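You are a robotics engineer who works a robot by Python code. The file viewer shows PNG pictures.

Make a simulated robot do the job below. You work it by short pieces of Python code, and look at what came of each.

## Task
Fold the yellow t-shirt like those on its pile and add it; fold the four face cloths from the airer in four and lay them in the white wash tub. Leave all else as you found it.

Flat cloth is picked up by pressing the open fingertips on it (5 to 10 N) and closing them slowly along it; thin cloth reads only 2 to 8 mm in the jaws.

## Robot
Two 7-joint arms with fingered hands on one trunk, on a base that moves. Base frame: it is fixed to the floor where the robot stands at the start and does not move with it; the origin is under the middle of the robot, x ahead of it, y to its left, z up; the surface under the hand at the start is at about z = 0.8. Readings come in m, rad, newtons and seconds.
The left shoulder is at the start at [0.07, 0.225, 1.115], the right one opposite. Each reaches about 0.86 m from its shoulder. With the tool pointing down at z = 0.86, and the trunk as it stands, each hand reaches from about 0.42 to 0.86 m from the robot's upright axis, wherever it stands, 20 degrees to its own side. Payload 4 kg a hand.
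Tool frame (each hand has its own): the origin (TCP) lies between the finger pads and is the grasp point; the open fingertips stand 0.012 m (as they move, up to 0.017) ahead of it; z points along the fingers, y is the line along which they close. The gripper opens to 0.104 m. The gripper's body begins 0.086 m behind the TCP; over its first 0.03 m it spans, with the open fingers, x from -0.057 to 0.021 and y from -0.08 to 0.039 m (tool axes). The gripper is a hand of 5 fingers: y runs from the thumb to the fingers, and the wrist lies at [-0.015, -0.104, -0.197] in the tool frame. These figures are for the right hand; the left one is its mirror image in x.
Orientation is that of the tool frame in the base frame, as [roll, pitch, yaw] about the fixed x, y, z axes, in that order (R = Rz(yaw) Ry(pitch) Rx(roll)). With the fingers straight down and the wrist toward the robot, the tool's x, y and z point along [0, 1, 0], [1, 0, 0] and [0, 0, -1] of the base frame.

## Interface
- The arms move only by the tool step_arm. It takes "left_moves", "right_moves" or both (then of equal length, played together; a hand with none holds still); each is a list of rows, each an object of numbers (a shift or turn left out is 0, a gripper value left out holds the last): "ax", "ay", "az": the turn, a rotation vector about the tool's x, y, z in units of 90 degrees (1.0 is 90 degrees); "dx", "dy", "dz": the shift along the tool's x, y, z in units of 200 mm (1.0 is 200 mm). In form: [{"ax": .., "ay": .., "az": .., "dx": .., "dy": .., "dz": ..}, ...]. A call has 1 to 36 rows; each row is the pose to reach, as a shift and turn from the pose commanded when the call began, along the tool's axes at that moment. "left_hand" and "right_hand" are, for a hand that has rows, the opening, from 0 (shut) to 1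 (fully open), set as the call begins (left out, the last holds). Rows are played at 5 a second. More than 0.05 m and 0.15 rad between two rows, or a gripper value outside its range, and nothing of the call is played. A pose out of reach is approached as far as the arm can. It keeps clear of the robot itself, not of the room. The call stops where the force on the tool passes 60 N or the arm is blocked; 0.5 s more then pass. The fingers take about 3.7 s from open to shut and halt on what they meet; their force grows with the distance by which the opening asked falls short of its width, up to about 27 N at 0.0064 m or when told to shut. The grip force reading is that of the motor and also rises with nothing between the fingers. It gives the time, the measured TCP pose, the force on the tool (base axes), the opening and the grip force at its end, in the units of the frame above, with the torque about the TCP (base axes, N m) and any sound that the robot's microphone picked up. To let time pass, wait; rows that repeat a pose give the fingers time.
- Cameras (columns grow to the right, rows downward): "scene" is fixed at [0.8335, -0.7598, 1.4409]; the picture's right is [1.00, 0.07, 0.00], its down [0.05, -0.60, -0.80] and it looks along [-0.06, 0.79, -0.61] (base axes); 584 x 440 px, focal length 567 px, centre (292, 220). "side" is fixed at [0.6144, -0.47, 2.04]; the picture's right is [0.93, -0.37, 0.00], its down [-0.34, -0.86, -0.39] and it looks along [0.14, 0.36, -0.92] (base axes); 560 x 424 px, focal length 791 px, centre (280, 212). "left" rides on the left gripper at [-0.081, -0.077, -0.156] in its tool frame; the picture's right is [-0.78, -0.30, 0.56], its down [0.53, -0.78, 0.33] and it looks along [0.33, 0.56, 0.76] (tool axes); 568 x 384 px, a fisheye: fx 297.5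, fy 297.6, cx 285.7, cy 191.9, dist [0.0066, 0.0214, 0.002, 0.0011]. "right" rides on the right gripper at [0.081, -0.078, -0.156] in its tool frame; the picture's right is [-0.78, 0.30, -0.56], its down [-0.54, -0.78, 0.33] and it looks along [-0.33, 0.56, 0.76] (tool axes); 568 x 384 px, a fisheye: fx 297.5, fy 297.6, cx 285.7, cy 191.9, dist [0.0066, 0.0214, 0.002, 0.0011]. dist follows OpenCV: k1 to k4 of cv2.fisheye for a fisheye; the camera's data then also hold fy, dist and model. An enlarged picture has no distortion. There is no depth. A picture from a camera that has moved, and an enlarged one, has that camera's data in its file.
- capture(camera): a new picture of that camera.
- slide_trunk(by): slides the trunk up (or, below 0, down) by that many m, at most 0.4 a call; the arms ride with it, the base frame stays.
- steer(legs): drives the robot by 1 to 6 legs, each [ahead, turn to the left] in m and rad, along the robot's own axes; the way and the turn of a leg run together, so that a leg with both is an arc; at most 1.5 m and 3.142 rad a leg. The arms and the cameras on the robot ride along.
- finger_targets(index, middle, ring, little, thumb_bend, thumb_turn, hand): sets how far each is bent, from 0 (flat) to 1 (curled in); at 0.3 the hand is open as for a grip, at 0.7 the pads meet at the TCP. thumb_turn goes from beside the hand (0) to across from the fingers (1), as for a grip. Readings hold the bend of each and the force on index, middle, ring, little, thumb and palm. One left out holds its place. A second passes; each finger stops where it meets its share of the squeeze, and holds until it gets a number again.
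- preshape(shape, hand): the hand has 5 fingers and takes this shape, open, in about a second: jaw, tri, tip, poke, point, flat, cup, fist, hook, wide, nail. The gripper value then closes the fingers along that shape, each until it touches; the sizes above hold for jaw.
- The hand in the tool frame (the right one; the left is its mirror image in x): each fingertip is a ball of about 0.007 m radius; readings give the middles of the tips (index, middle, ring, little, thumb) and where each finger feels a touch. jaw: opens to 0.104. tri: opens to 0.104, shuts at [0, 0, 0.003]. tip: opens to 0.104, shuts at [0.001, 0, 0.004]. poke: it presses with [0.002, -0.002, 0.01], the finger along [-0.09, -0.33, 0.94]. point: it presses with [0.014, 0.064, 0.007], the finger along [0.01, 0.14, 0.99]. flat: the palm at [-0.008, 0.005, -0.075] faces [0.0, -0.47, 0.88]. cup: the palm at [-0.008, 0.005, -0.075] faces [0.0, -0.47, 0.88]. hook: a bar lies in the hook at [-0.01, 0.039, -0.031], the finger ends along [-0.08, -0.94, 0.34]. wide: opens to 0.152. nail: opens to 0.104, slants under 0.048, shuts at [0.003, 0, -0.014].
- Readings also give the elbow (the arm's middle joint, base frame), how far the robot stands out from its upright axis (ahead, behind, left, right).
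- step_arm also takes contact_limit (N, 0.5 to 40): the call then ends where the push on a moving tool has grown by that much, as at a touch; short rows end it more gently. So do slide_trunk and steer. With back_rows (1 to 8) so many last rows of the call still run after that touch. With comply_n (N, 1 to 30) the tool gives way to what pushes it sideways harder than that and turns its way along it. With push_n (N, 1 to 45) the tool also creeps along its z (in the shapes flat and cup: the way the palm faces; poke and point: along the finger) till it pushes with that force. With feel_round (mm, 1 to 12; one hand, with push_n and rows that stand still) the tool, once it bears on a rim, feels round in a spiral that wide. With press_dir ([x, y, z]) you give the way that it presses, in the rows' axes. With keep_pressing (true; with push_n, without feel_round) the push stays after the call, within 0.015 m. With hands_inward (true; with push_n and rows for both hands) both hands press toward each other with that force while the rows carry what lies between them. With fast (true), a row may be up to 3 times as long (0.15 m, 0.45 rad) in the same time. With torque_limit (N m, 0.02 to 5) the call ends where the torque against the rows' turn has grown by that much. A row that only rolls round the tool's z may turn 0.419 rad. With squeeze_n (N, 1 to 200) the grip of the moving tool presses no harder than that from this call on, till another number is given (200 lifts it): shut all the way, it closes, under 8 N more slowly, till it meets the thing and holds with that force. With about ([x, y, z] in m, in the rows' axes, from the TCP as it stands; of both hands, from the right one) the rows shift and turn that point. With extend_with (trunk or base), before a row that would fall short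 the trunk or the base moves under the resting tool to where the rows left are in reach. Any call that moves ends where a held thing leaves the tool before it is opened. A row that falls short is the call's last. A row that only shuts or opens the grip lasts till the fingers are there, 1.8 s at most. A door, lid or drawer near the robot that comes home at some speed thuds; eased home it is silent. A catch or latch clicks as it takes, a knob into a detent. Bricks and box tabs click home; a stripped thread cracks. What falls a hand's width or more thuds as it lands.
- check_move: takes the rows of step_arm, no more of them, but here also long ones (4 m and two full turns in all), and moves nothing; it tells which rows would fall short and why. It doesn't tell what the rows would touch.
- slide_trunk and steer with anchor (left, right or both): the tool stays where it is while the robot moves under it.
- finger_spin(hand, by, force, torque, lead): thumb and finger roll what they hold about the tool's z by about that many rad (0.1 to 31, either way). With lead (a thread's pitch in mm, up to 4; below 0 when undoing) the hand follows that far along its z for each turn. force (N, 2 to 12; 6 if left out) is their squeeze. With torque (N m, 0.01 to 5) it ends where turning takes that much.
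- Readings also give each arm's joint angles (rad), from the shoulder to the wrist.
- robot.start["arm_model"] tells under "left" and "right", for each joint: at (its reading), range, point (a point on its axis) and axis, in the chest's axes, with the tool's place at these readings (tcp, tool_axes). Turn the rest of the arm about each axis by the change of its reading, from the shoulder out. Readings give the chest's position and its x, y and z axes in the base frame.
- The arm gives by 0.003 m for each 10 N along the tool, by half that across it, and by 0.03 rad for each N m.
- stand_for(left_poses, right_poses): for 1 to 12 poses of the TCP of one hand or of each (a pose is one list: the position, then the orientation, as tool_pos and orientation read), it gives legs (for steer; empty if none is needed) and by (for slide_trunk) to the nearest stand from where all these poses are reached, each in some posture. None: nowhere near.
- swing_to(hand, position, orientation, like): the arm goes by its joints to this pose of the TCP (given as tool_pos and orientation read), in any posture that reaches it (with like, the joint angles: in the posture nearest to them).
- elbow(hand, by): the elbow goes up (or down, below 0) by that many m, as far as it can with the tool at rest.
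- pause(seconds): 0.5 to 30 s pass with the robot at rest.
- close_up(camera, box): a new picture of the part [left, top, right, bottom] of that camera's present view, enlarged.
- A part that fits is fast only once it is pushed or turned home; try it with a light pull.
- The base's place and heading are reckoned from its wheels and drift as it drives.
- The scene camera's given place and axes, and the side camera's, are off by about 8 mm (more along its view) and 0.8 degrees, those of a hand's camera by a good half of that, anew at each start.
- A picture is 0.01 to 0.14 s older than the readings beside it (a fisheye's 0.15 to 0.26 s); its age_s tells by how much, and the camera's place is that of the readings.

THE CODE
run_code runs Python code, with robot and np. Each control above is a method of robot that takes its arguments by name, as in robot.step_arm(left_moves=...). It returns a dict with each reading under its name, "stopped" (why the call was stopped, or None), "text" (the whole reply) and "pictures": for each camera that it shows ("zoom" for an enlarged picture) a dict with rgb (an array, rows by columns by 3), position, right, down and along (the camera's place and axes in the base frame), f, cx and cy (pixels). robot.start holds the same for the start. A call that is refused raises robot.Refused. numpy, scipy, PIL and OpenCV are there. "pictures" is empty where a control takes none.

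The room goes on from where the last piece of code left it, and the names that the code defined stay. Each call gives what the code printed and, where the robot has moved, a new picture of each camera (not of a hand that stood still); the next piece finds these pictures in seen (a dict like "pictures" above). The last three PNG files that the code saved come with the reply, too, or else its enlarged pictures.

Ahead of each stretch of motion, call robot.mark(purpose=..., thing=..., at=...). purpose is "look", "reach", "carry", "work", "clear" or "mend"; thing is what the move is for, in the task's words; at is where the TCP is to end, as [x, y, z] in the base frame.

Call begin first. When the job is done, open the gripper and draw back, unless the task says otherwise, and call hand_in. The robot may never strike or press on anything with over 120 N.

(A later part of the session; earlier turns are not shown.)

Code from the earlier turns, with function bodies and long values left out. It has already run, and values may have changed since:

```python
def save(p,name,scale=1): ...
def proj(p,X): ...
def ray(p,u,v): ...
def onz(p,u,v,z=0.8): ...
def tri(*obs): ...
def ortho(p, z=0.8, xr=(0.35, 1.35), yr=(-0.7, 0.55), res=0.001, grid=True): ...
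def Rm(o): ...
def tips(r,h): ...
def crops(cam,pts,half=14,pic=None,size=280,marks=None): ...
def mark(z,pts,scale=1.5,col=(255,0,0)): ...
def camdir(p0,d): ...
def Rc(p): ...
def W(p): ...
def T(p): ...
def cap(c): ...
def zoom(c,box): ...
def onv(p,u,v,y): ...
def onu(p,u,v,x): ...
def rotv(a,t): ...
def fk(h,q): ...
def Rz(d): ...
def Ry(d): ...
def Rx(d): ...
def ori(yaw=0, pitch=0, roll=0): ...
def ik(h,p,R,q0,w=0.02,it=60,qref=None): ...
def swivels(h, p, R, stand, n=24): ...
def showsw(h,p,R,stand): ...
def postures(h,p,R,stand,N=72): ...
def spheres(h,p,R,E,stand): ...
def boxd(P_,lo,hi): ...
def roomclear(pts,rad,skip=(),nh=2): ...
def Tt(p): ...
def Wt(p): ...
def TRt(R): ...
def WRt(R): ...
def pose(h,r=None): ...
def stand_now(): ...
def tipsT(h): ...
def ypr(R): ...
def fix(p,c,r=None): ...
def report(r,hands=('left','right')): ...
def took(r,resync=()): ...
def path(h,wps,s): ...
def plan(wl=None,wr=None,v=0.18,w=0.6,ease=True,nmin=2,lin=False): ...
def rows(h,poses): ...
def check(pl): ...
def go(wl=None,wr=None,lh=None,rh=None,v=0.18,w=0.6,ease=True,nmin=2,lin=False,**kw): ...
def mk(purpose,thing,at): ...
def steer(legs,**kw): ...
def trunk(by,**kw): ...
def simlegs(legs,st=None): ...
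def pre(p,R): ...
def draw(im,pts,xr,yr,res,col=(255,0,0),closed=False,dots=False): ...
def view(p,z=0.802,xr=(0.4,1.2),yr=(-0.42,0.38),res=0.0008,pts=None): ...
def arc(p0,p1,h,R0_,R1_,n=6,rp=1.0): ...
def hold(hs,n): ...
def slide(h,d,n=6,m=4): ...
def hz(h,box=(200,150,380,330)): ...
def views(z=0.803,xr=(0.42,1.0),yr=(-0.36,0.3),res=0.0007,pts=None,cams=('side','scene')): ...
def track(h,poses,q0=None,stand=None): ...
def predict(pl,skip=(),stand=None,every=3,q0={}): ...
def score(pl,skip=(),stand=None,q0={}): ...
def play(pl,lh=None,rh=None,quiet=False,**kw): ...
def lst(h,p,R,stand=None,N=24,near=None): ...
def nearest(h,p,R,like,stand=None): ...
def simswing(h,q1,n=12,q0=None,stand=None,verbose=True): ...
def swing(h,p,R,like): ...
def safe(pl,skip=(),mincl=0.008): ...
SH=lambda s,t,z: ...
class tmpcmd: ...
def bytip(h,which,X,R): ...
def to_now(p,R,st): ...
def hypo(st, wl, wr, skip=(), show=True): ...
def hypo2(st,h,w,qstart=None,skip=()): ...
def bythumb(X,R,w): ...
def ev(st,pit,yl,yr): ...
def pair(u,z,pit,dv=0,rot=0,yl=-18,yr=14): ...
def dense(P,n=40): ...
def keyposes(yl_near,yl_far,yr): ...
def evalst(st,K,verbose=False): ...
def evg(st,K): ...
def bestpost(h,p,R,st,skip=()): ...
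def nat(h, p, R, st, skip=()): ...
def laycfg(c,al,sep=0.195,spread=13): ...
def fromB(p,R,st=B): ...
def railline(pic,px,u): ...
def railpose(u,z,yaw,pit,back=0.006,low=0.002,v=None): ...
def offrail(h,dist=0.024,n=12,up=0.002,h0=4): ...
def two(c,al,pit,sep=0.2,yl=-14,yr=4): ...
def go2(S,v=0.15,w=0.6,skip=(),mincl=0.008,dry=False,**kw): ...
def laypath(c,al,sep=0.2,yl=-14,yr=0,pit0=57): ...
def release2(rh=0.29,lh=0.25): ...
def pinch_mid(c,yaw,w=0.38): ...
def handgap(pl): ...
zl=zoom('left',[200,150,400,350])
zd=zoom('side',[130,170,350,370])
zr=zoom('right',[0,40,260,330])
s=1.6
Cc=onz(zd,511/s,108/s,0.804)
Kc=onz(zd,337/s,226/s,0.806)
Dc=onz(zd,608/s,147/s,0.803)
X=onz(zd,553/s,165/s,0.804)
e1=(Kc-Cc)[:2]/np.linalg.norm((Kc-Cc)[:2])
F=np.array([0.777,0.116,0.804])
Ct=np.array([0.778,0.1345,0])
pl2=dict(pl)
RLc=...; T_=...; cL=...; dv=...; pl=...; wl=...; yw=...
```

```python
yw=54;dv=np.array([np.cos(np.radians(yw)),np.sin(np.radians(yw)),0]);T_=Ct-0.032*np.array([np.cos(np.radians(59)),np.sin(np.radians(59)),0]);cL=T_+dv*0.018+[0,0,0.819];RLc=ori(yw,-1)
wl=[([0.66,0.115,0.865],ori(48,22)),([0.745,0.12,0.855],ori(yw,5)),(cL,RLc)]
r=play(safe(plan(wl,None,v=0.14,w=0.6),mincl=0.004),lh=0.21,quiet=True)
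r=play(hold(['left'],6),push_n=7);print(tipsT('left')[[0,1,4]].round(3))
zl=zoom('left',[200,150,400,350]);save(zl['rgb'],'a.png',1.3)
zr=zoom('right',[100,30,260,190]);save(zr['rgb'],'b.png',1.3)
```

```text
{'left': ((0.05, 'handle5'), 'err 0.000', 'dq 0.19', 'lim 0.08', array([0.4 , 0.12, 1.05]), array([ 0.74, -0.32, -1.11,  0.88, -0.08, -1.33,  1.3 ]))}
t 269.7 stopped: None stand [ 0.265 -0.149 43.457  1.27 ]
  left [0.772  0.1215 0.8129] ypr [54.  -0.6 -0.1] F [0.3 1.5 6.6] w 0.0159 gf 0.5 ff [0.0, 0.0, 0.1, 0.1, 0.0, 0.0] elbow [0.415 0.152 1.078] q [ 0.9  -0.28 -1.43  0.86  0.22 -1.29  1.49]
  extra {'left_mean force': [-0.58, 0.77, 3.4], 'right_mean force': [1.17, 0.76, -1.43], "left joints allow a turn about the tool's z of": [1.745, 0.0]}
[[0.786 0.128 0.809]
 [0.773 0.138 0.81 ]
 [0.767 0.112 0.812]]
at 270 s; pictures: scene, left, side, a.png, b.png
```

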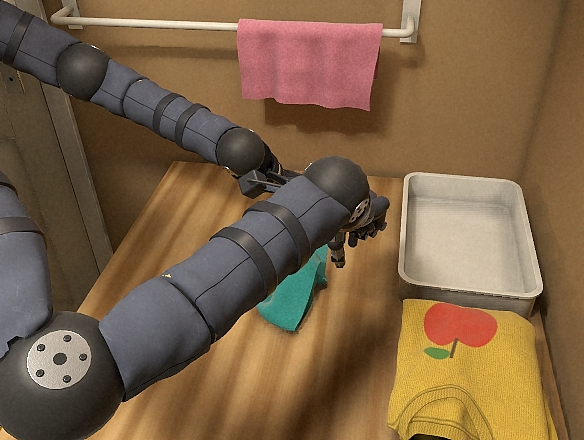

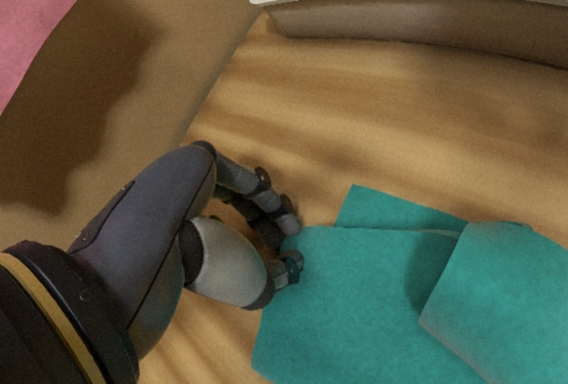

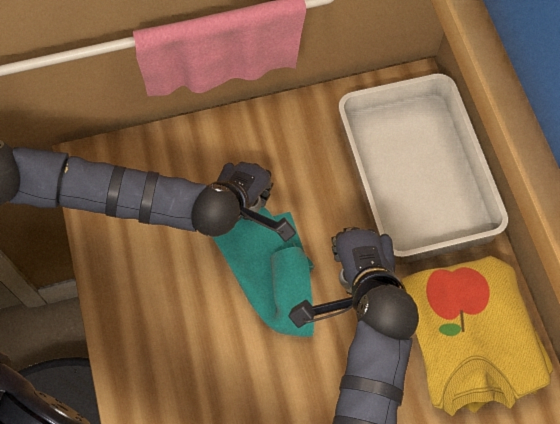

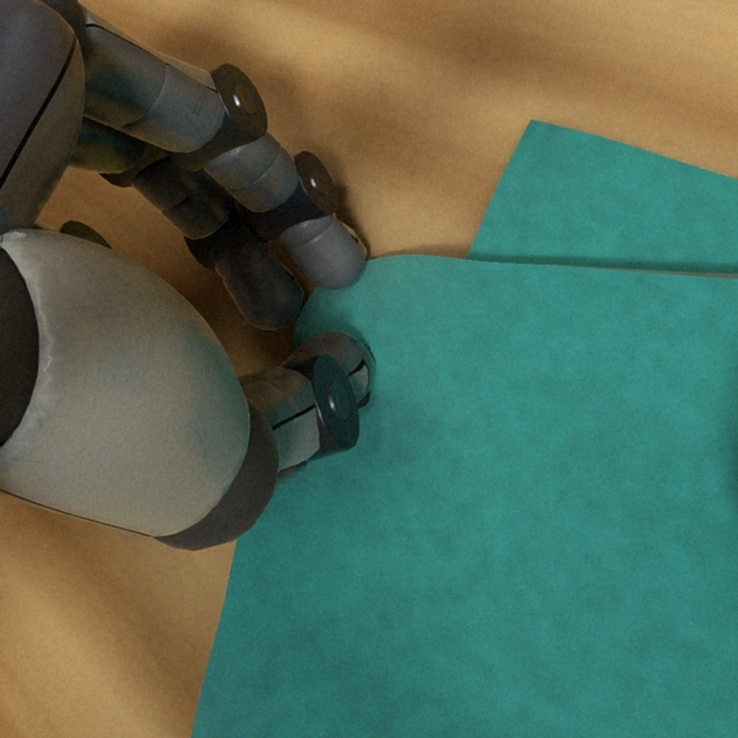

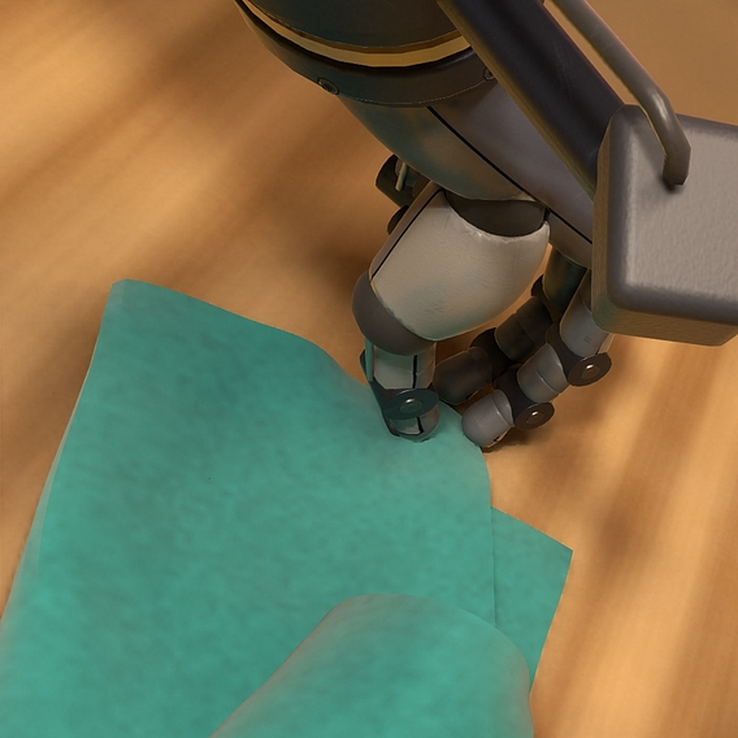

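```python
p,R=pose('left')
r=play({'left':slide('left',-R[:,1]*0.005,3,3)},lh=0,push_n=7);print(r['left_fingertips'])
p,R=pose('left')
r=go([(p+[-0.012,-0.002,0.03],ori(53,2))],None,v=0.08);print(r['left_fingertips'])
zl=zoom('left',[200,150,400,350]);save(zl['rgb'],'a.png',1.3)
zr=zoom('right',[100,10,260,170]);save(zr['rgb'],'b.png',1.3)
```

```text
t 271.6 stopped: stopped in row 6 (left hand): the held thing left the tool; the commanded pose is now the measured one stand [ 0.265 -0.149 43.449  1.27 ]
  left [0.7689 0.1174 0.8087] ypr [53.9 -0.9 -0.2] F [-0.3  0.9  3.4] w 0.0 gf 27.3 ff [0.0, 0.1, 0.1, 0.0, 0.0, 0.1] elbow [0.413 0.152 1.075] q [ 0.89 -0.28 -1.43  0.87  0.22 -1.3   1.5 ]
  extra {'left_mean force': [0.52, 2.39, 4.84], 'right_mean force': [-0.2, -0.13, -1.19], "left joints allow a turn about the tool's z of": [1.745, 0.0], 'stopped in row 6 (left hand)': 'the held thing left the tool; the commanded pose is now the measured one'}
[[-0.0062, 0.0003, 0.0011], [0.0103, -0.01, -0.005], [0.0254, -0.0053, -0.0649], [0.0378, -0.0051, -0.0695], [-0.0002, 0.0165, -0.0088]]
t 272.7 stopped: None stand [ 0.265 -0.149 43.457  1.27 ]
  left [0.7564 0.116  0.8396] ypr [52.9  2.1  0.3] F [-1.2  0.1  2.2] w 0.0 gf 22.1 ff [0.0, 0.1, 0.0, 0.1, 0.0, 0.1] elbow [0.407 0.18  1.082] q [ 0.94 -0.2  -1.5   1.08  0.25 -1.42  1.56]
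  extra {"left joints allow a turn about the tool's z of": [2.094, -0.175]}
[[-0.0052, -0.0003, 0.0016], [0.0101, -0.0093, -0.0049], [0.0254, -0.0053, -0.0649], [0.0378, -0.0051, -0.0695], [0.0007, 0.0176, -0.0074]]
at 273 s; pictures: scene, left, side, a.png, b.png
```

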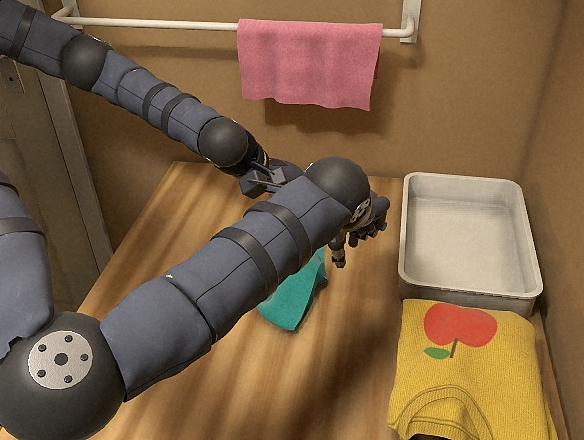

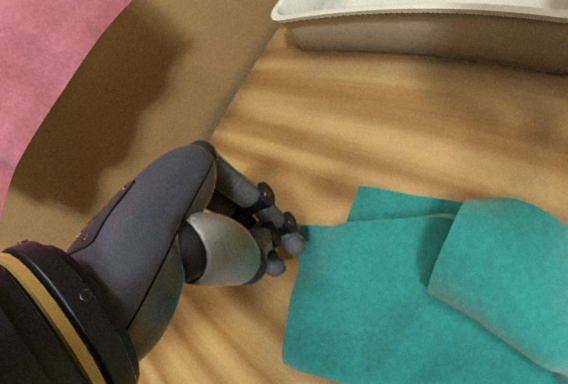

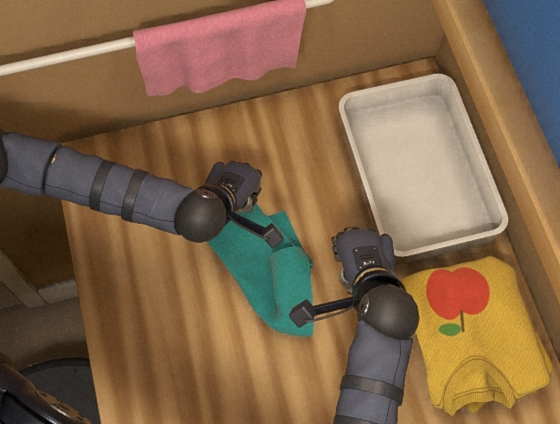

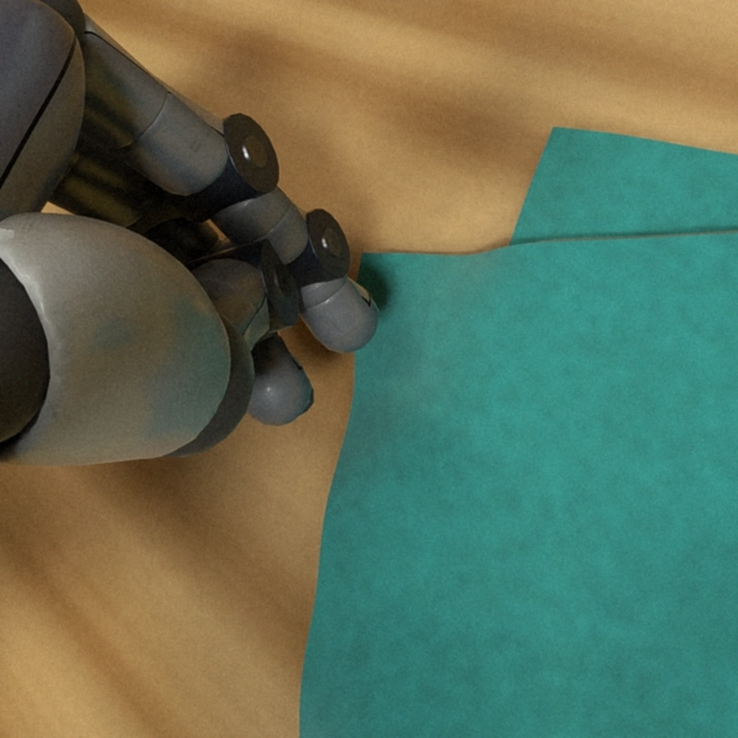

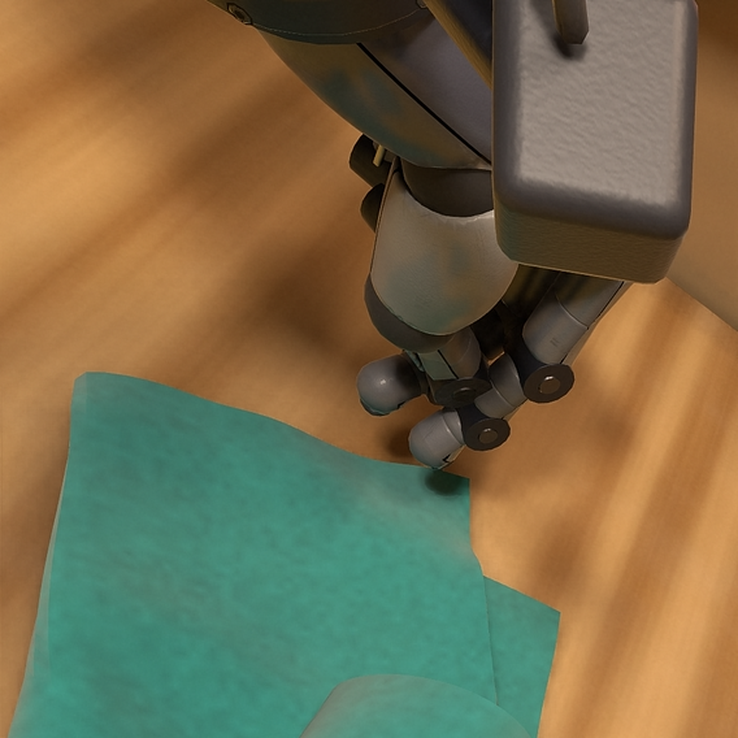

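```python
s=1.3
Cc=tri((zl,360/s,253/s),(zr,470/s,478/s));print(Cc,tri((zl,553/s,127/s),(zr,560/s,612/s)))
Ct=Cc[0]*[1,1,0]
T_=Ct-0.036*np.array([np.cos(np.radians(59)),np.sin(np.radians(59)),0]);cL=T_+dv*0.019+[0,0,0.819];RLc=ori(yw,0)
p,R=pose('left')
pl=plan([((p+cL)/2+[0,0,0.008],ori(54,1)),(cL,RLc)],None,v=0.025,w=0.6);print(len(pl['left']),cL)
r=play(safe(pl,mincl=0.004),lh=0.25,squeeze_n=8,quiet=True);print(r['left_fingertips'],r['left_grip_width'])
r=play(hold(['left'],6),push_n=6);print(tipsT('left')[[0,1,4]].round(3))
zl=zoom('left',[200,150,400,350]);save(zl['rgb'],'a.png',1.3)
zr=zoom('right',[100,30,260,190]);save(zr['rgb'],'b.png',1.3)
```

```text
(array([0.77295456, 0.14568349, 0.79794373]), [0.0001, 0.0001]) (array([0.81950775, 0.11087218, 0.79858443]), [0.0005, 0.0005])
7 [0.76558111 0.13019679 0.819     ]
{'left': ((0.039, 'rail5'), 'err 0.000', 'dq 0.03', 'lim 0.17', array([0.41, 0.17, 1.08]), array([ 0.93, -0.23, -1.49,  0.94,  0.27, -1.32,  1.53]))}
[[-0.0087, 0.0198, 0.0044], [0.0075, 0.0202, 0.0041], [0.0247, -0.0069, -0.0552], [0.0356, -0.0079, -0.0617], [-0.0003, -0.021, 0.0035]] 0.0238
t 275.9 stopped: None stand [ 0.265 -0.149 43.457  1.27 ]
  left [0.7664 0.1301 0.8145] ypr [53.7  0.2  0.1] F [-0.9  0.4  4.4] w 0.0266 gf 0.0 ff [0.0, 0.0, 0.0, 0.0, 0.1, 0.0] elbow [0.411 0.167 1.081] q [ 0.92 -0.24 -1.48  0.92  0.26 -1.3   1.53]
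  extra {'left_mean force': [-0.8, 0.91, 2.81], 'right_mean force': [-1.21, 1.35, -0.95], "left joints allow a turn about the tool's z of": [1.222, 0.0]}
[[0.785 0.141 0.81 ]
 [0.772 0.151 0.81 ]
 [0.755 0.113 0.813]]
at 276 s; pictures: scene, left, side, a.png, b.png
```

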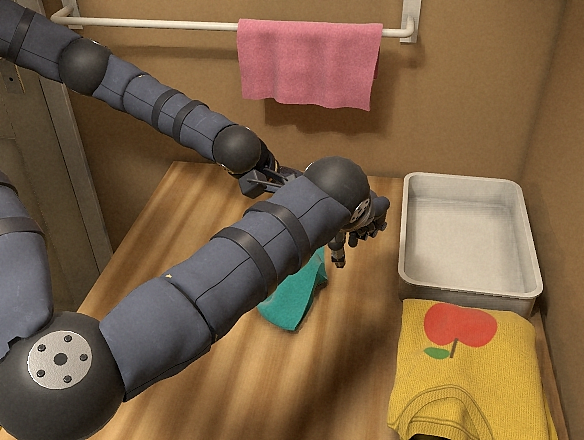

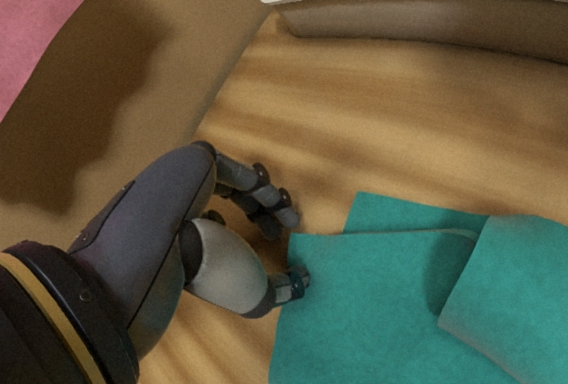

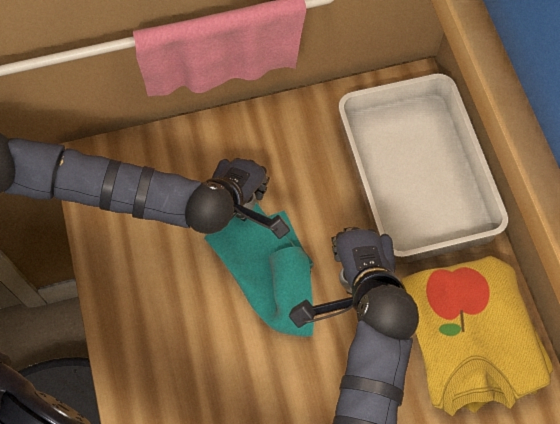

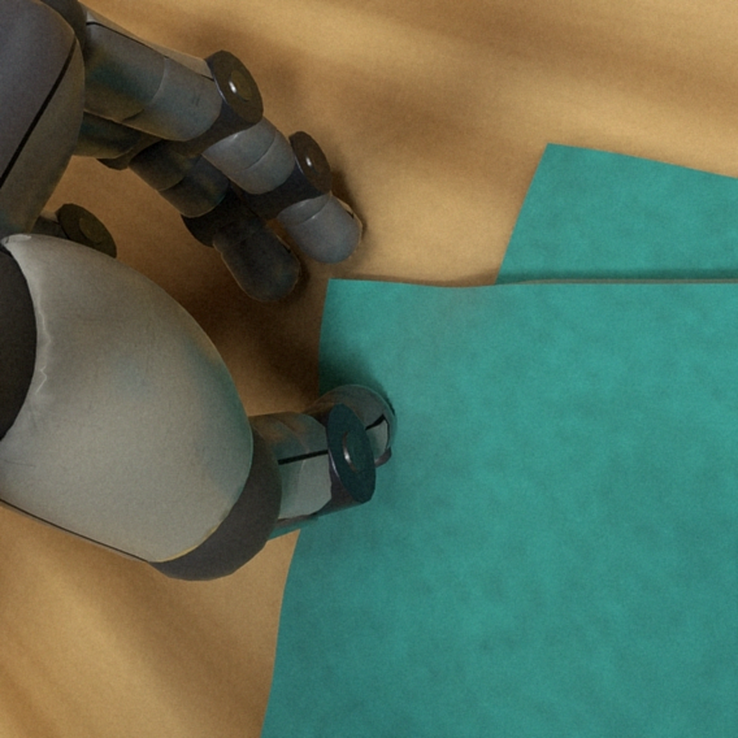

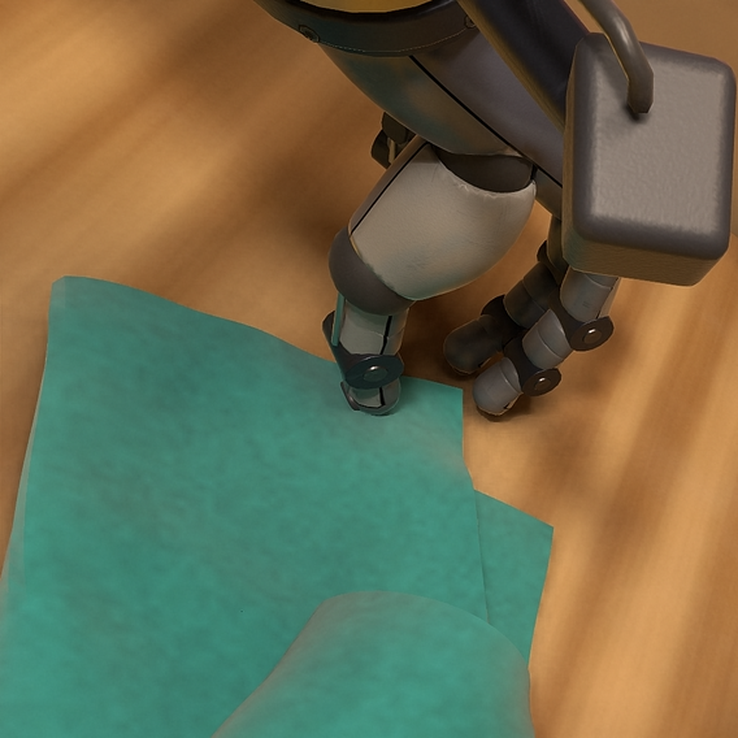

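```python
p,R=pose('left')
r=play({'left':slide('left',-R[:,1]*0.011,5,4)},lh=0,push_n=6,squeeze_n=8);print(r['left_fingertips'])
zl0=zoom('left',[200,150,400,350]);save(zl0['rgb'],'c.png',1.3)
p,R=pose('left')
r=go([(p+[-0.012,-0.002,0.03],ori(53,2))],None,v=0.08);print(r['left_fingertips'])
zl=zoom('left',[200,150,400,350]);save(zl['rgb'],'a.png',1.3)
zr=zoom('right',[100,10,260,170]);save(zr['rgb'],'b.png',1.3)
```

```text
t 278.2 stopped: None stand [ 0.264 -0.149 43.462  1.27 ]
  left [0.7593 0.1214 0.8137] ypr [53.9  0.3  0.1] F [-0.6  1.6  6. ] w 0.0 gf 8.2 ff [0.0, 0.0, 0.0, 0.1, 0.0, 0.1] elbow [0.408 0.168 1.076] q [ 0.91 -0.23 -1.49  0.97  0.24 -1.33  1.55]
  extra {'left_mean force': [-0.18, 1.22, 5.38], 'right_mean force': [-1.2, 1.35, -0.95], "left joints allow a turn about the tool's z of": [1.222, 0.0]}
[[-0.0099, 0.0029, 0.0043], [0.008, -0.001, 0.003], [0.0248, -0.0061, -0.063], [0.0357, -0.0074, -0.0686], [0.0013, -0.0064, 0.0034]]
t 279.3 stopped: None stand [ 0.265 -0.149 43.457  1.27 ]
  left [0.7471 0.1199 0.8459] ypr [53.1  1.9  0. ] F [-0.8 -0.6 -0.2] w 0.0 gf 7.8 ff [0.0, 0.1, 0.0, 0.0, 0.0, 0.1] elbow [0.399 0.189 1.077] q [ 0.93 -0.16 -1.48  1.16  0.23 -1.45  1.55]
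  extra {"left joints allow a turn about the tool's z of": [2.269, -0.175]}
[[-0.0099, 0.0029, 0.0043], [0.0075, -0.0004, 0.0024], [0.025, -0.0042, -0.0662], [0.036, -0.0052, -0.0701], [0.0, -0.0066, 0.0028]]
at 279 s; pictures: scene, left, side, c.png, a.png, b.png
```

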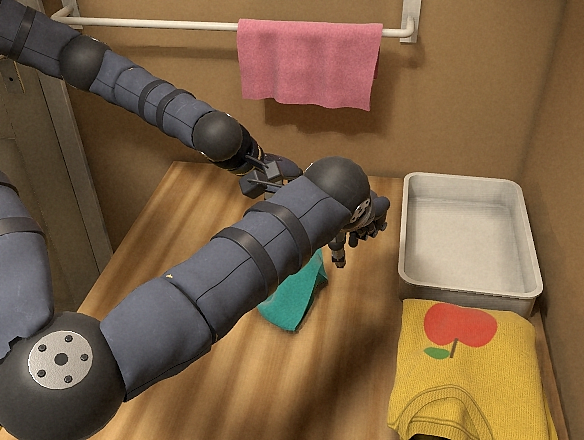

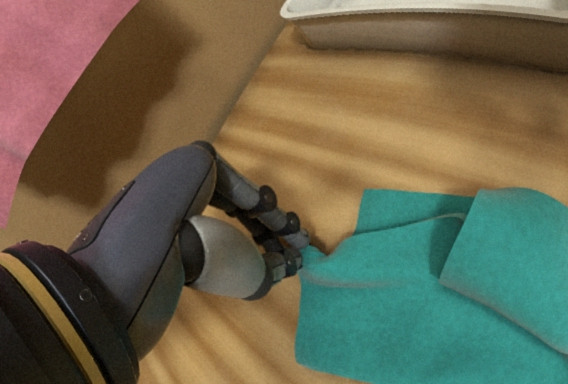

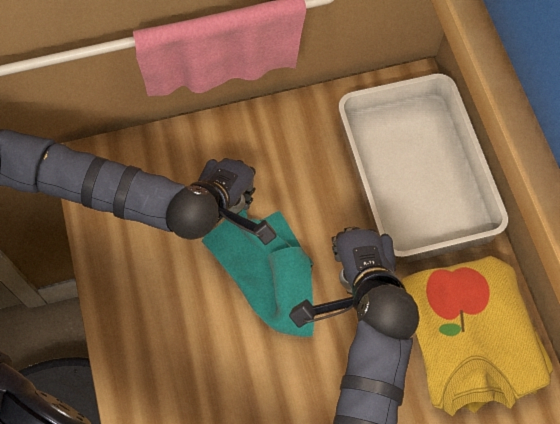

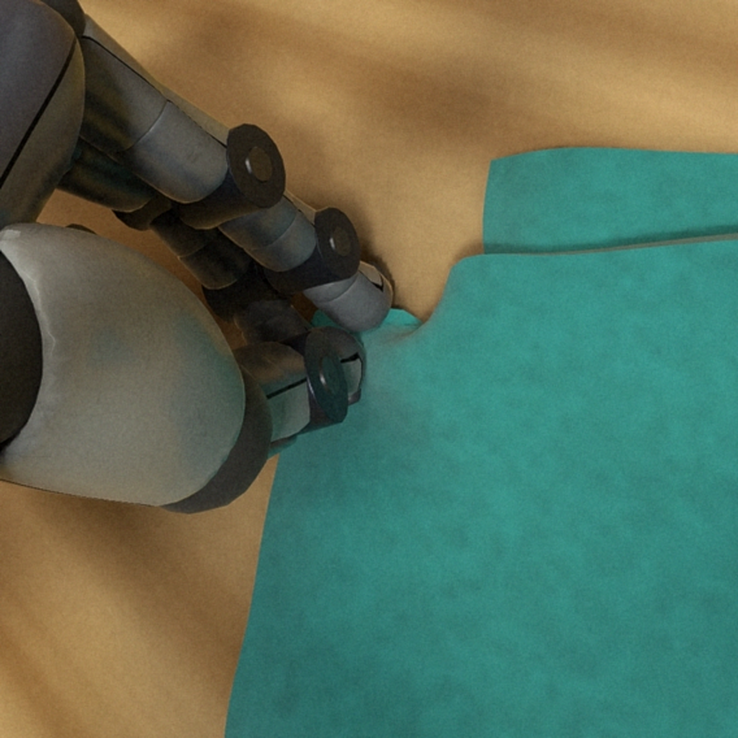

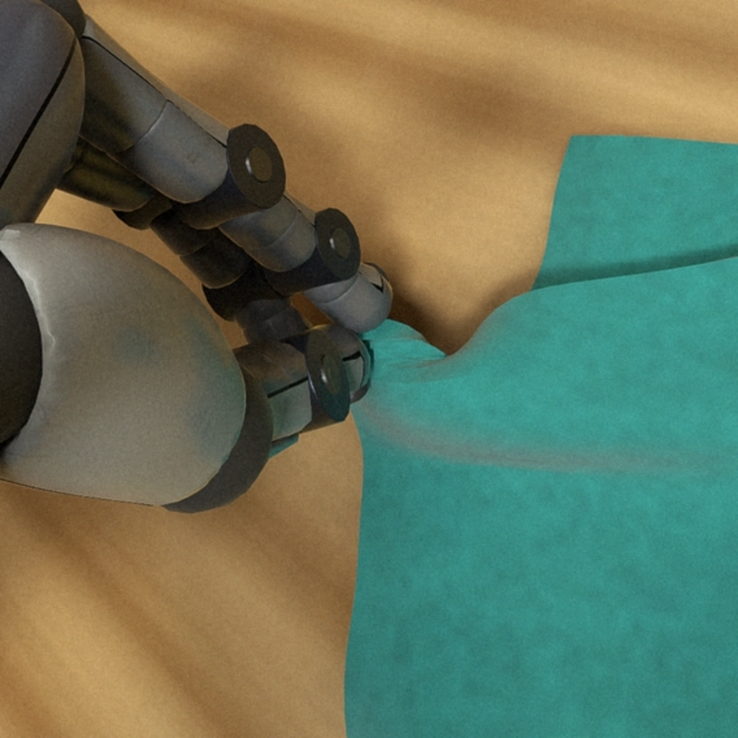

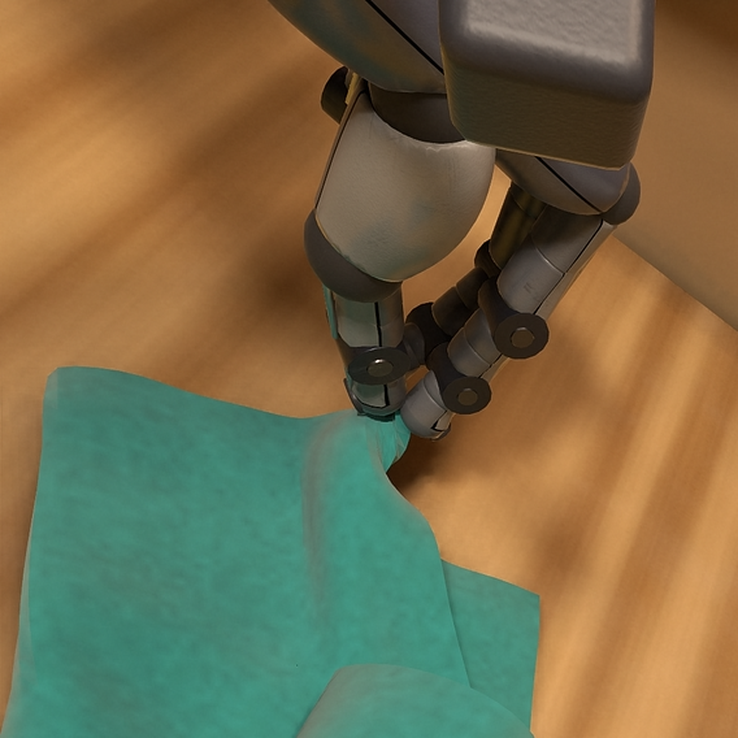

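```python
wl=[([0.70,0.114,0.888],ori(50,10)),([0.64,0.108,0.87],ori(47,22)),([0.598,0.105,0.824],ori(46,33))]
r=play(safe(plan(wl,None,v=0.12,w=0.6),mincl=0.004))
zd=zoom('side',[130,170,350,370]);save(zd['rgb'],'c.png',1.6)
zr=zoom('right',[0,20,260,330]);save(zr['rgb'],'b.png',1.5)
```

```text
{'left': ((0.0, 'rail5'), 'err 0.000', 'dq 0.15', 'lim 0.22', array([0.31, 0.23, 1.03]), array([ 0.77,  0.13, -1.96,  1.7 , -0.45, -1.79,  1.94]))}
Traceback (most recent call last):
  File "code154", line 2, in <module>
    r=play(safe(plan(wl,None,v=0.12,w=0.6),mincl=0.004))
           ~~~~^^^^^^^^^^^^^^^^^^^^^^^^^^^^^^^^^^^^^^^^
  File "code43", line 7, in safe
    if not ok: raise RuntimeError('not played: '+t)
               ^^^^^^^^^^^^^^^^^^^^^^^^^^^^^^^^^^^^
RuntimeError: not played: every row is in reach
at 279 s; pictures: scene, side
```

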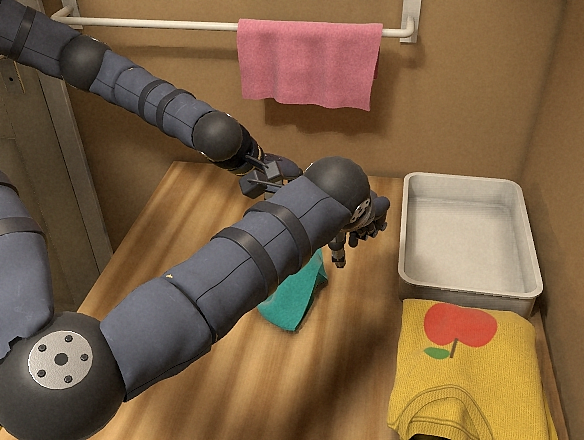

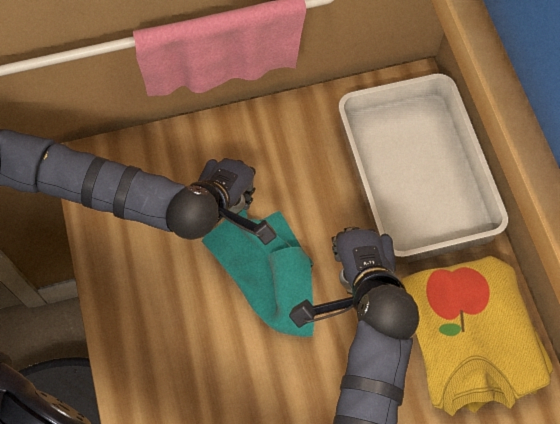

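```python
for ys,ps_,vs in[((56,60,64),(14,28,38),(0.11,0.10,0.095)),((50,50,55),(20,35,42),(0.11,0.10,0.095)),((58,66,72),(10,22,33),(0.11,0.10,0.095)),((40,35,40),(15,30,40),(0.11,0.10,0.095))]:
    wl=[([u,v,z],ori(y,pi)) for u,z,v,y,pi in zip((0.70,0.64,0.598),(0.888,0.87,0.824),vs,ys,ps_)]
    pl=plan(wl,None,v=0.12,w=0.6);print(ys,ps_,score(pl))
    o=track('left',pl['left']);print([list(a[3].round(2)) for a in o[::2]].__repr__().replace('np.float64',''))
q,E,m=postures('left',*pose('left'),stand_now(),120);k=(q[:,5]<0)&(q[:,0]>-0.5)&(np.abs(q[:,2])<2.1)&(E[:,2]<1.09)
for a,b in zip(q[k],E[k]): print(a.round(2),b.round(3))
```

```text
(56, 60, 64) (14, 28, 38) {'left': ((0.018, 'rail5'), 'err 0.000', 'dq 0.21', 'lim 0.01', array([0.32, 0.16, 0.99]), array([ 0.59, -0.05, -1.81,  1.44, -0.58, -2.  ,  1.93]))}
[[(0.4), (0.19), (1.08)], [(0.39), (0.21), (1.07)], [(0.37), (0.21), (1.06)], [(0.36), (0.19), (1.04)], [(0.32), (0.16), (1.0)]]
(50, 50, 55) (20, 35, 42) {'left': ((0.011, 'rail5'), 'err 0.000', 'dq 0.15', 'lim 0.03', array([0.33, 0.19, 1.01]), array([ 0.71, -0.02, -2.01,  1.5 , -0.52, -1.98,  2.02]))}
[[(0.4), (0.19), (1.08)], [(0.38), (0.21), (1.07)], [(0.36), (0.22), (1.06)], [(0.34), (0.21), (1.04)], [(0.33), (0.19), (1.02)]]
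(58, 66, 72) (10, 22, 33) {'left': ((0.019, 'rail5'), 'err 0.000', 'dq 0.28', 'lim 0.01', array([0.31, 0.13, 0.98]), array([ 0.48, -0.09, -1.62,  1.39, -0.65, -2.  ,  1.85]))}
[[(0.4), (0.19), (1.08)], [(0.39), (0.21), (1.08)], [(0.37), (0.2), (1.06)], [(0.34), (0.17), (1.01)], [(0.31), (0.13), (0.98)]]
(40, 35, 40) (15, 30, 40) {'left': ((-0.012, 'rail5'), 'err 0.000', 'dq 0.18', 'lim 0.26', array([0.29, 0.23, 1.02]), array([ 0.72,  0.15, -2.  ,  1.67, -0.66, -1.73,  1.93]))}
[[(0.4), (0.19), (1.08)], [(0.37), (0.23), (1.08)], [(0.34), (0.26), (1.07)], [(0.31), (0.25), (1.04)], [(0.29), (0.23), (1.02)]]
[ 0.45 -0.38 -0.76  1.16 -0.52 -1.37  1.01] [0.361 0.064 1.006]
[ 0.47 -0.36 -0.79  1.16 -0.48 -1.39  1.04] [0.361 0.072 1.006]
[ 0.5  -0.35 -0.83  1.16 -0.44 -1.4   1.07] [0.362 0.08  1.007]
[ 0.52 -0.33 -0.87  1.16 -0.4  -1.41  1.09] [0.363 0.088 1.009]
[ 0.54 -0.31 -0.9   1.16 -0.36 -1.42  1.12] [0.364 0.096 1.011]
[ 0.56 -0.29 -0.94  1.16 -0.32 -1.43  1.15] [0.366 0.104 1.013]
[ 0.59 -0.28 -0.98  1.16 -0.28 -1.44  1.18] [0.367 0.112 1.015]
[ 0.61 -0.26 -1.02  1.16 -0.24 -1.45  1.21] [0.369 0.119 1.018]
[ 0.64 -0.25 -1.05  1.16 -0.2  -1.46  1.24] [0.371 0.127 1.022]
[ 0.66 -0.23 -1.09  1.16 -0.16 -1.46  1.27] [0.373 0.134 1.025]
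[ 0.69 -0.22 -1.13  1.16 -0.12 -1.47  1.29] [0.375 0.141 1.029]
[ 0.71 -0.21 -1.17  1.16 -0.08 -1.47  1.32] [0.377 0.148 1.034]
[ 0.74 -0.2  -1.21  1.16 -0.04 -1.47  1.35] [0.379 0.154 1.038]
[ 0.77 -0.19 -1.25  1.16 -0.   -1.47  1.38] [0.382 0.16  1.043]
[ 0.79 -0.18 -1.29  1.16  0.04 -1.47  1.41] [0.385 0.166 1.049]
[ 0.82 -0.17 -1.33  1.16  0.08 -1.47  1.44] [0.387 0.172 1.054]
[ 0.85 -0.17 -1.37  1.16  0.12 -1.47  1.47] [0.39  0.177 1.06 ]
[ 0.88 -0.16 -1.41  1.16  0.16 -1.46  1.5 ] [0.393 0.182 1.066]
[ 0.9  -0.16 -1.45  1.16  0.2  -1.46  1.53] [0.396 0.186 1.072]
[ 0.93 -0.16 -1.49  1.16  0.24 -1.45  1.56] [0.399 0.19  1.079]
[ 0.96 -0.15 -1.53  1.16  0.28 -1.44  1.59] [0.403 0.194 1.085]
at 279 s; pictures: none, as the robot has not moved
```

```python
r=took(robot.elbow(hand='left',by=-0.045),());report(r,('left',))
wl=[([0.70,0.112,0.888],ori(52,10)),([0.64,0.104,0.87],ori(52,22)),([0.598,0.10,0.824],ori(54,33))]
r=play(safe(plan(wl,None,v=0.12,w=0.6),mincl=0.012))
zd=zoom('side',[130,170,350,370]);save(zd['rgb'],'c.png',1.6)
zr=zoom('right',[0,20,260,330]);save(zr['rgb'],'b.png',1.5)
```

```text
t 280.3 stopped: None stand [ 0.265 -0.149 43.457  1.27 ]
  left [0.7473 0.1193 0.8463] ypr [52.9  1.7  0. ] F [-2.3 -0.2  1.2] w 0.0 gf 8.2 ff [0.1, 0.0, 0.1, 0.0, 0.0, 0.0] elbow [0.378 0.149 1.036] q [ 0.72 -0.21 -1.18  1.16 -0.07 -1.47  1.33]
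{'left': ((0.058, 'handle5'), 'err 0.000', 'dq 0.14', 'lim 0.21', array([0.26, 0.17, 0.97]), array([ 0.47,  0.1 , -1.63,  1.62, -0.74, -1.74,  1.72]))}
t 282.8 stopped: None stand [ 0.265 -0.149 43.457  1.27 ]
  left [0.5981 0.0992 0.8239] ypr [54.1 33.  -0.2] F [0.  1.6 1.9] w 0.0 gf 8.0 ff [0.0, 0.0, 0.0, 0.0, 0.0, 0.0] elbow [0.268 0.181 0.98 ] q [ 0.51  0.1  -1.68  1.61 -0.7  -1.77  1.76]
  extra {"left joints allow a turn about the tool's z of": [2.443, -0.524]}
at 283 s; pictures: scene, left, side, c.png, b.png
```

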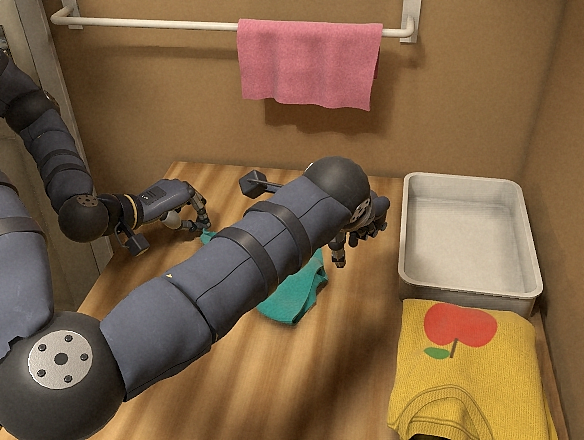

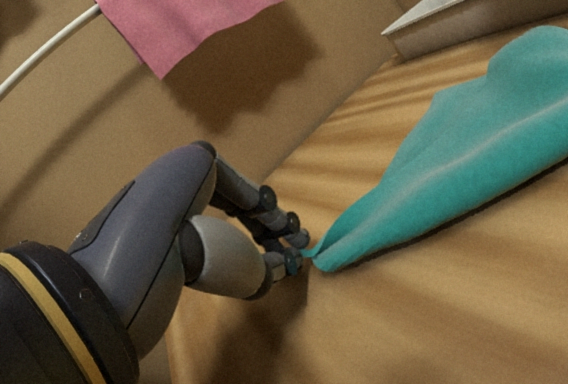

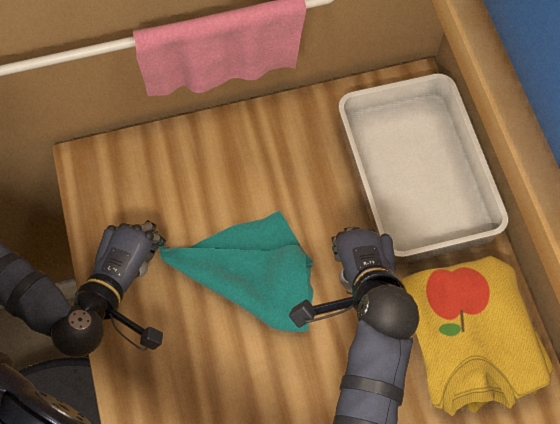

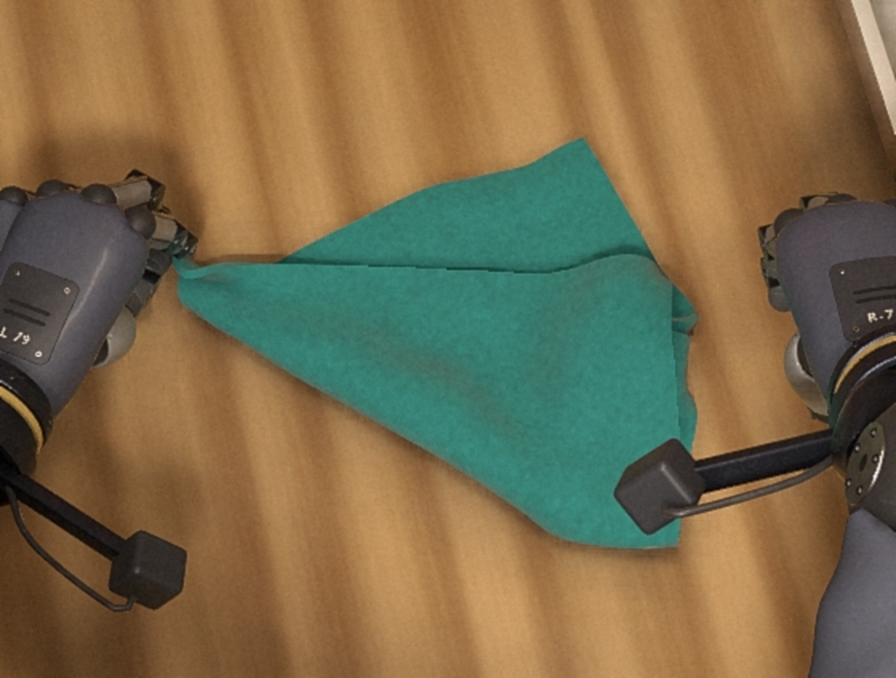

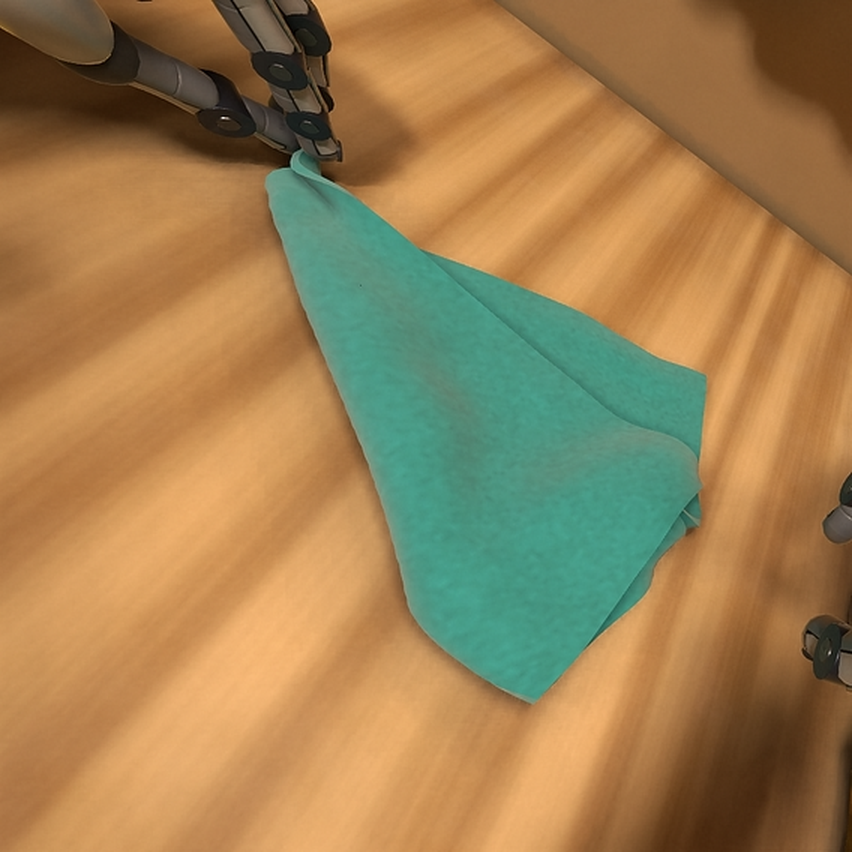

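```python
s=1.6
Dc=onz(zr,706/1.5,375/1.5,0.804);print(Dc,onz(zd,583/s,139/s,0.804),onz(zd,520/s,168/s,0.804),onz(zd,430/s,186/s,0.804),onz(zd,645/s,252/s,0.804),onz(zd,560/s,268/s,0.81))
yw=104;dv=np.array([np.cos(np.radians(yw)),np.sin(np.radians(yw)),0]);ex=np.array([-dv[1],dv[0],0])
F=Dc*[1,1,0]+ex*0.021-dv*0.005;cR=F-dv*0.021+[0,0,0.82]
save(view(zd,0.805,(0.58,0.88),(-0.08,0.18),0.0004,[F,F-dv*0.042]),'a.png',1)
```

```text
[0.81016388 0.10804783 0.804     ] [0.80807737 0.11085161 0.804     ] [0.77379542 0.1038459  0.804     ] [0.72837311 0.10607198 0.804     ] [0.82163667 0.04479366 0.804     ] [0.77872701 0.04535527 0.81      ]
at 283 s; pictures: a.png
```

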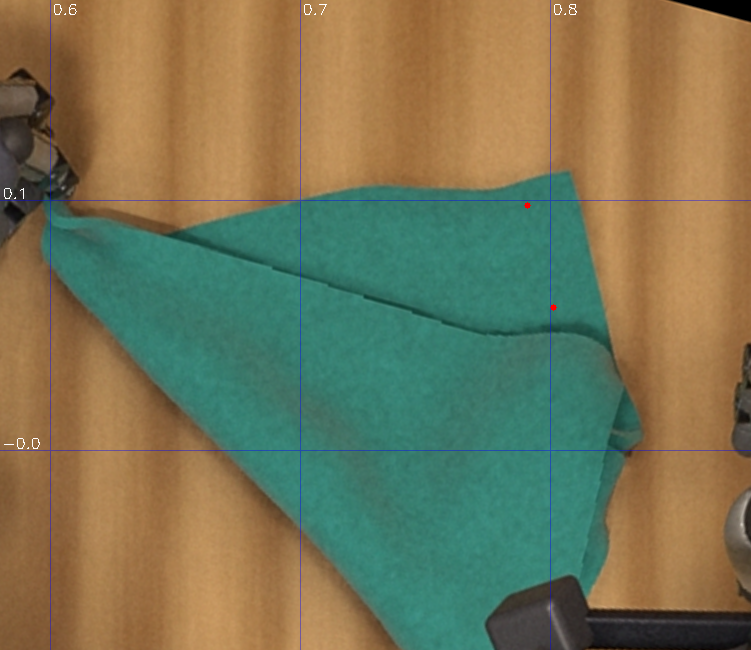

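```python
cR=F-dv*0.019+[0,0,0.819];RRc=ori(yw,1)
pl=plan(None,[([0.815,0.05,0.885],ori(98,3)),(cR+[0,0,0.02],RRc),(cR,RRc)],v=0.14,w=0.6)
r=play(safe(pl,mincl=0.004),rh=0.24,squeeze_n=10,quiet=True)
r=play(hold(['right'],6),push_n=7,quiet=True);print(tipsT('right')[[0,1,4]].round(3))
r=play(hold(['right'],7),rh=0,push_n=7,squeeze_n=10);print(r['right_fingertips'])
p,R=pose('right');pL,RL_=pose('left')
r=go([(pL+[0,0.004,0.03],RL_)],[(p+[0,0,0.04],ori(100,6))],v=0.08);print(r['right_fingertips'])
zr=zoom('right',[150,100,380,340]);save(zr['rgb'],'b.png',1.4)
```

```text
{'right': ((0.064, 'table15'), 'err 0.000', 'dq 0.09', 'lim 0.73', array([ 0.7 , -0.3 ,  1.03]), array([ 0.48,  0.63, -0.62,  1.44,  1.21, -1.04, -0.78]))}
[[0.782 0.098 0.811]
 [0.799 0.1   0.81 ]
 [0.8   0.061 0.81 ]]
t 289.9 stopped: None stand [ 0.264 -0.149 43.457  1.27 ]
  right [0.7953 0.0807 0.814 ] ypr [ 1.039e+02  1.000e+00 -1.000e-01] F [-1.4 -1.5  7.2] w 0.0 gf 10.1 ff [0.0, 0.0, 0.1, 0.0, 0.1, 0.0] elbow [ 0.698 -0.298  1.033] q [ 0.48  0.62 -0.62  1.42  1.21 -1.04 -0.79]
  extra {'left_mean force': [0.07, 1.64, 1.91], 'right_mean force': [-1.45, -0.85, 6.77], "right joints allow a turn about the tool's z of": [2.793, -2.269]}
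[[0.0087, 0.0041, 0.0042], [-0.0102, -0.0011, 0.0009], [-0.0248, -0.0048, -0.0646], [-0.0376, -0.0059, -0.0699], [-0.0024, -0.0106, 0.0019]]
t 291.2 stopped: None stand [ 0.265 -0.149 43.457  1.27 ]
  left [0.5971 0.1025 0.8544] ypr [54.1 32.9 -0.2] F [1.2 1.2 0.8] w 0.0 gf 7.7 ff [0.0, 0.1, 0.1, 0.0, 0.1, 0.1] elbow [0.255 0.177 0.974] q [ 0.46  0.12 -1.58  1.72 -0.76 -1.77  1.62]
  right [0.7945 0.0799 0.8547] ypr [99.9  5.8 -0.3] F [ 1.2  0.5 -2.8] w 0.0 gf 10.3 ff [0.0, 0.1, 0.1, 0.0, 0.0, 0.0] elbow [ 0.699 -0.321  1.037] q [ 0.43  0.68 -0.55  1.57  1.22 -1.01 -0.68]
  extra {"left joints allow a turn about the tool's z of": [2.618, -0.698], "right joints allow a turn about the tool's z of": [2.793, -2.618]}
[[0.0093, 0.0051, 0.0059], [-0.0102, -0.0011, 0.0009], [-0.0256, -0.0037, -0.0657], [-0.0376, -0.0059, -0.0699], [-0.0021, -0.0088, 0.0023]]
at 291 s; pictures: scene, right, left, side, b.png
```

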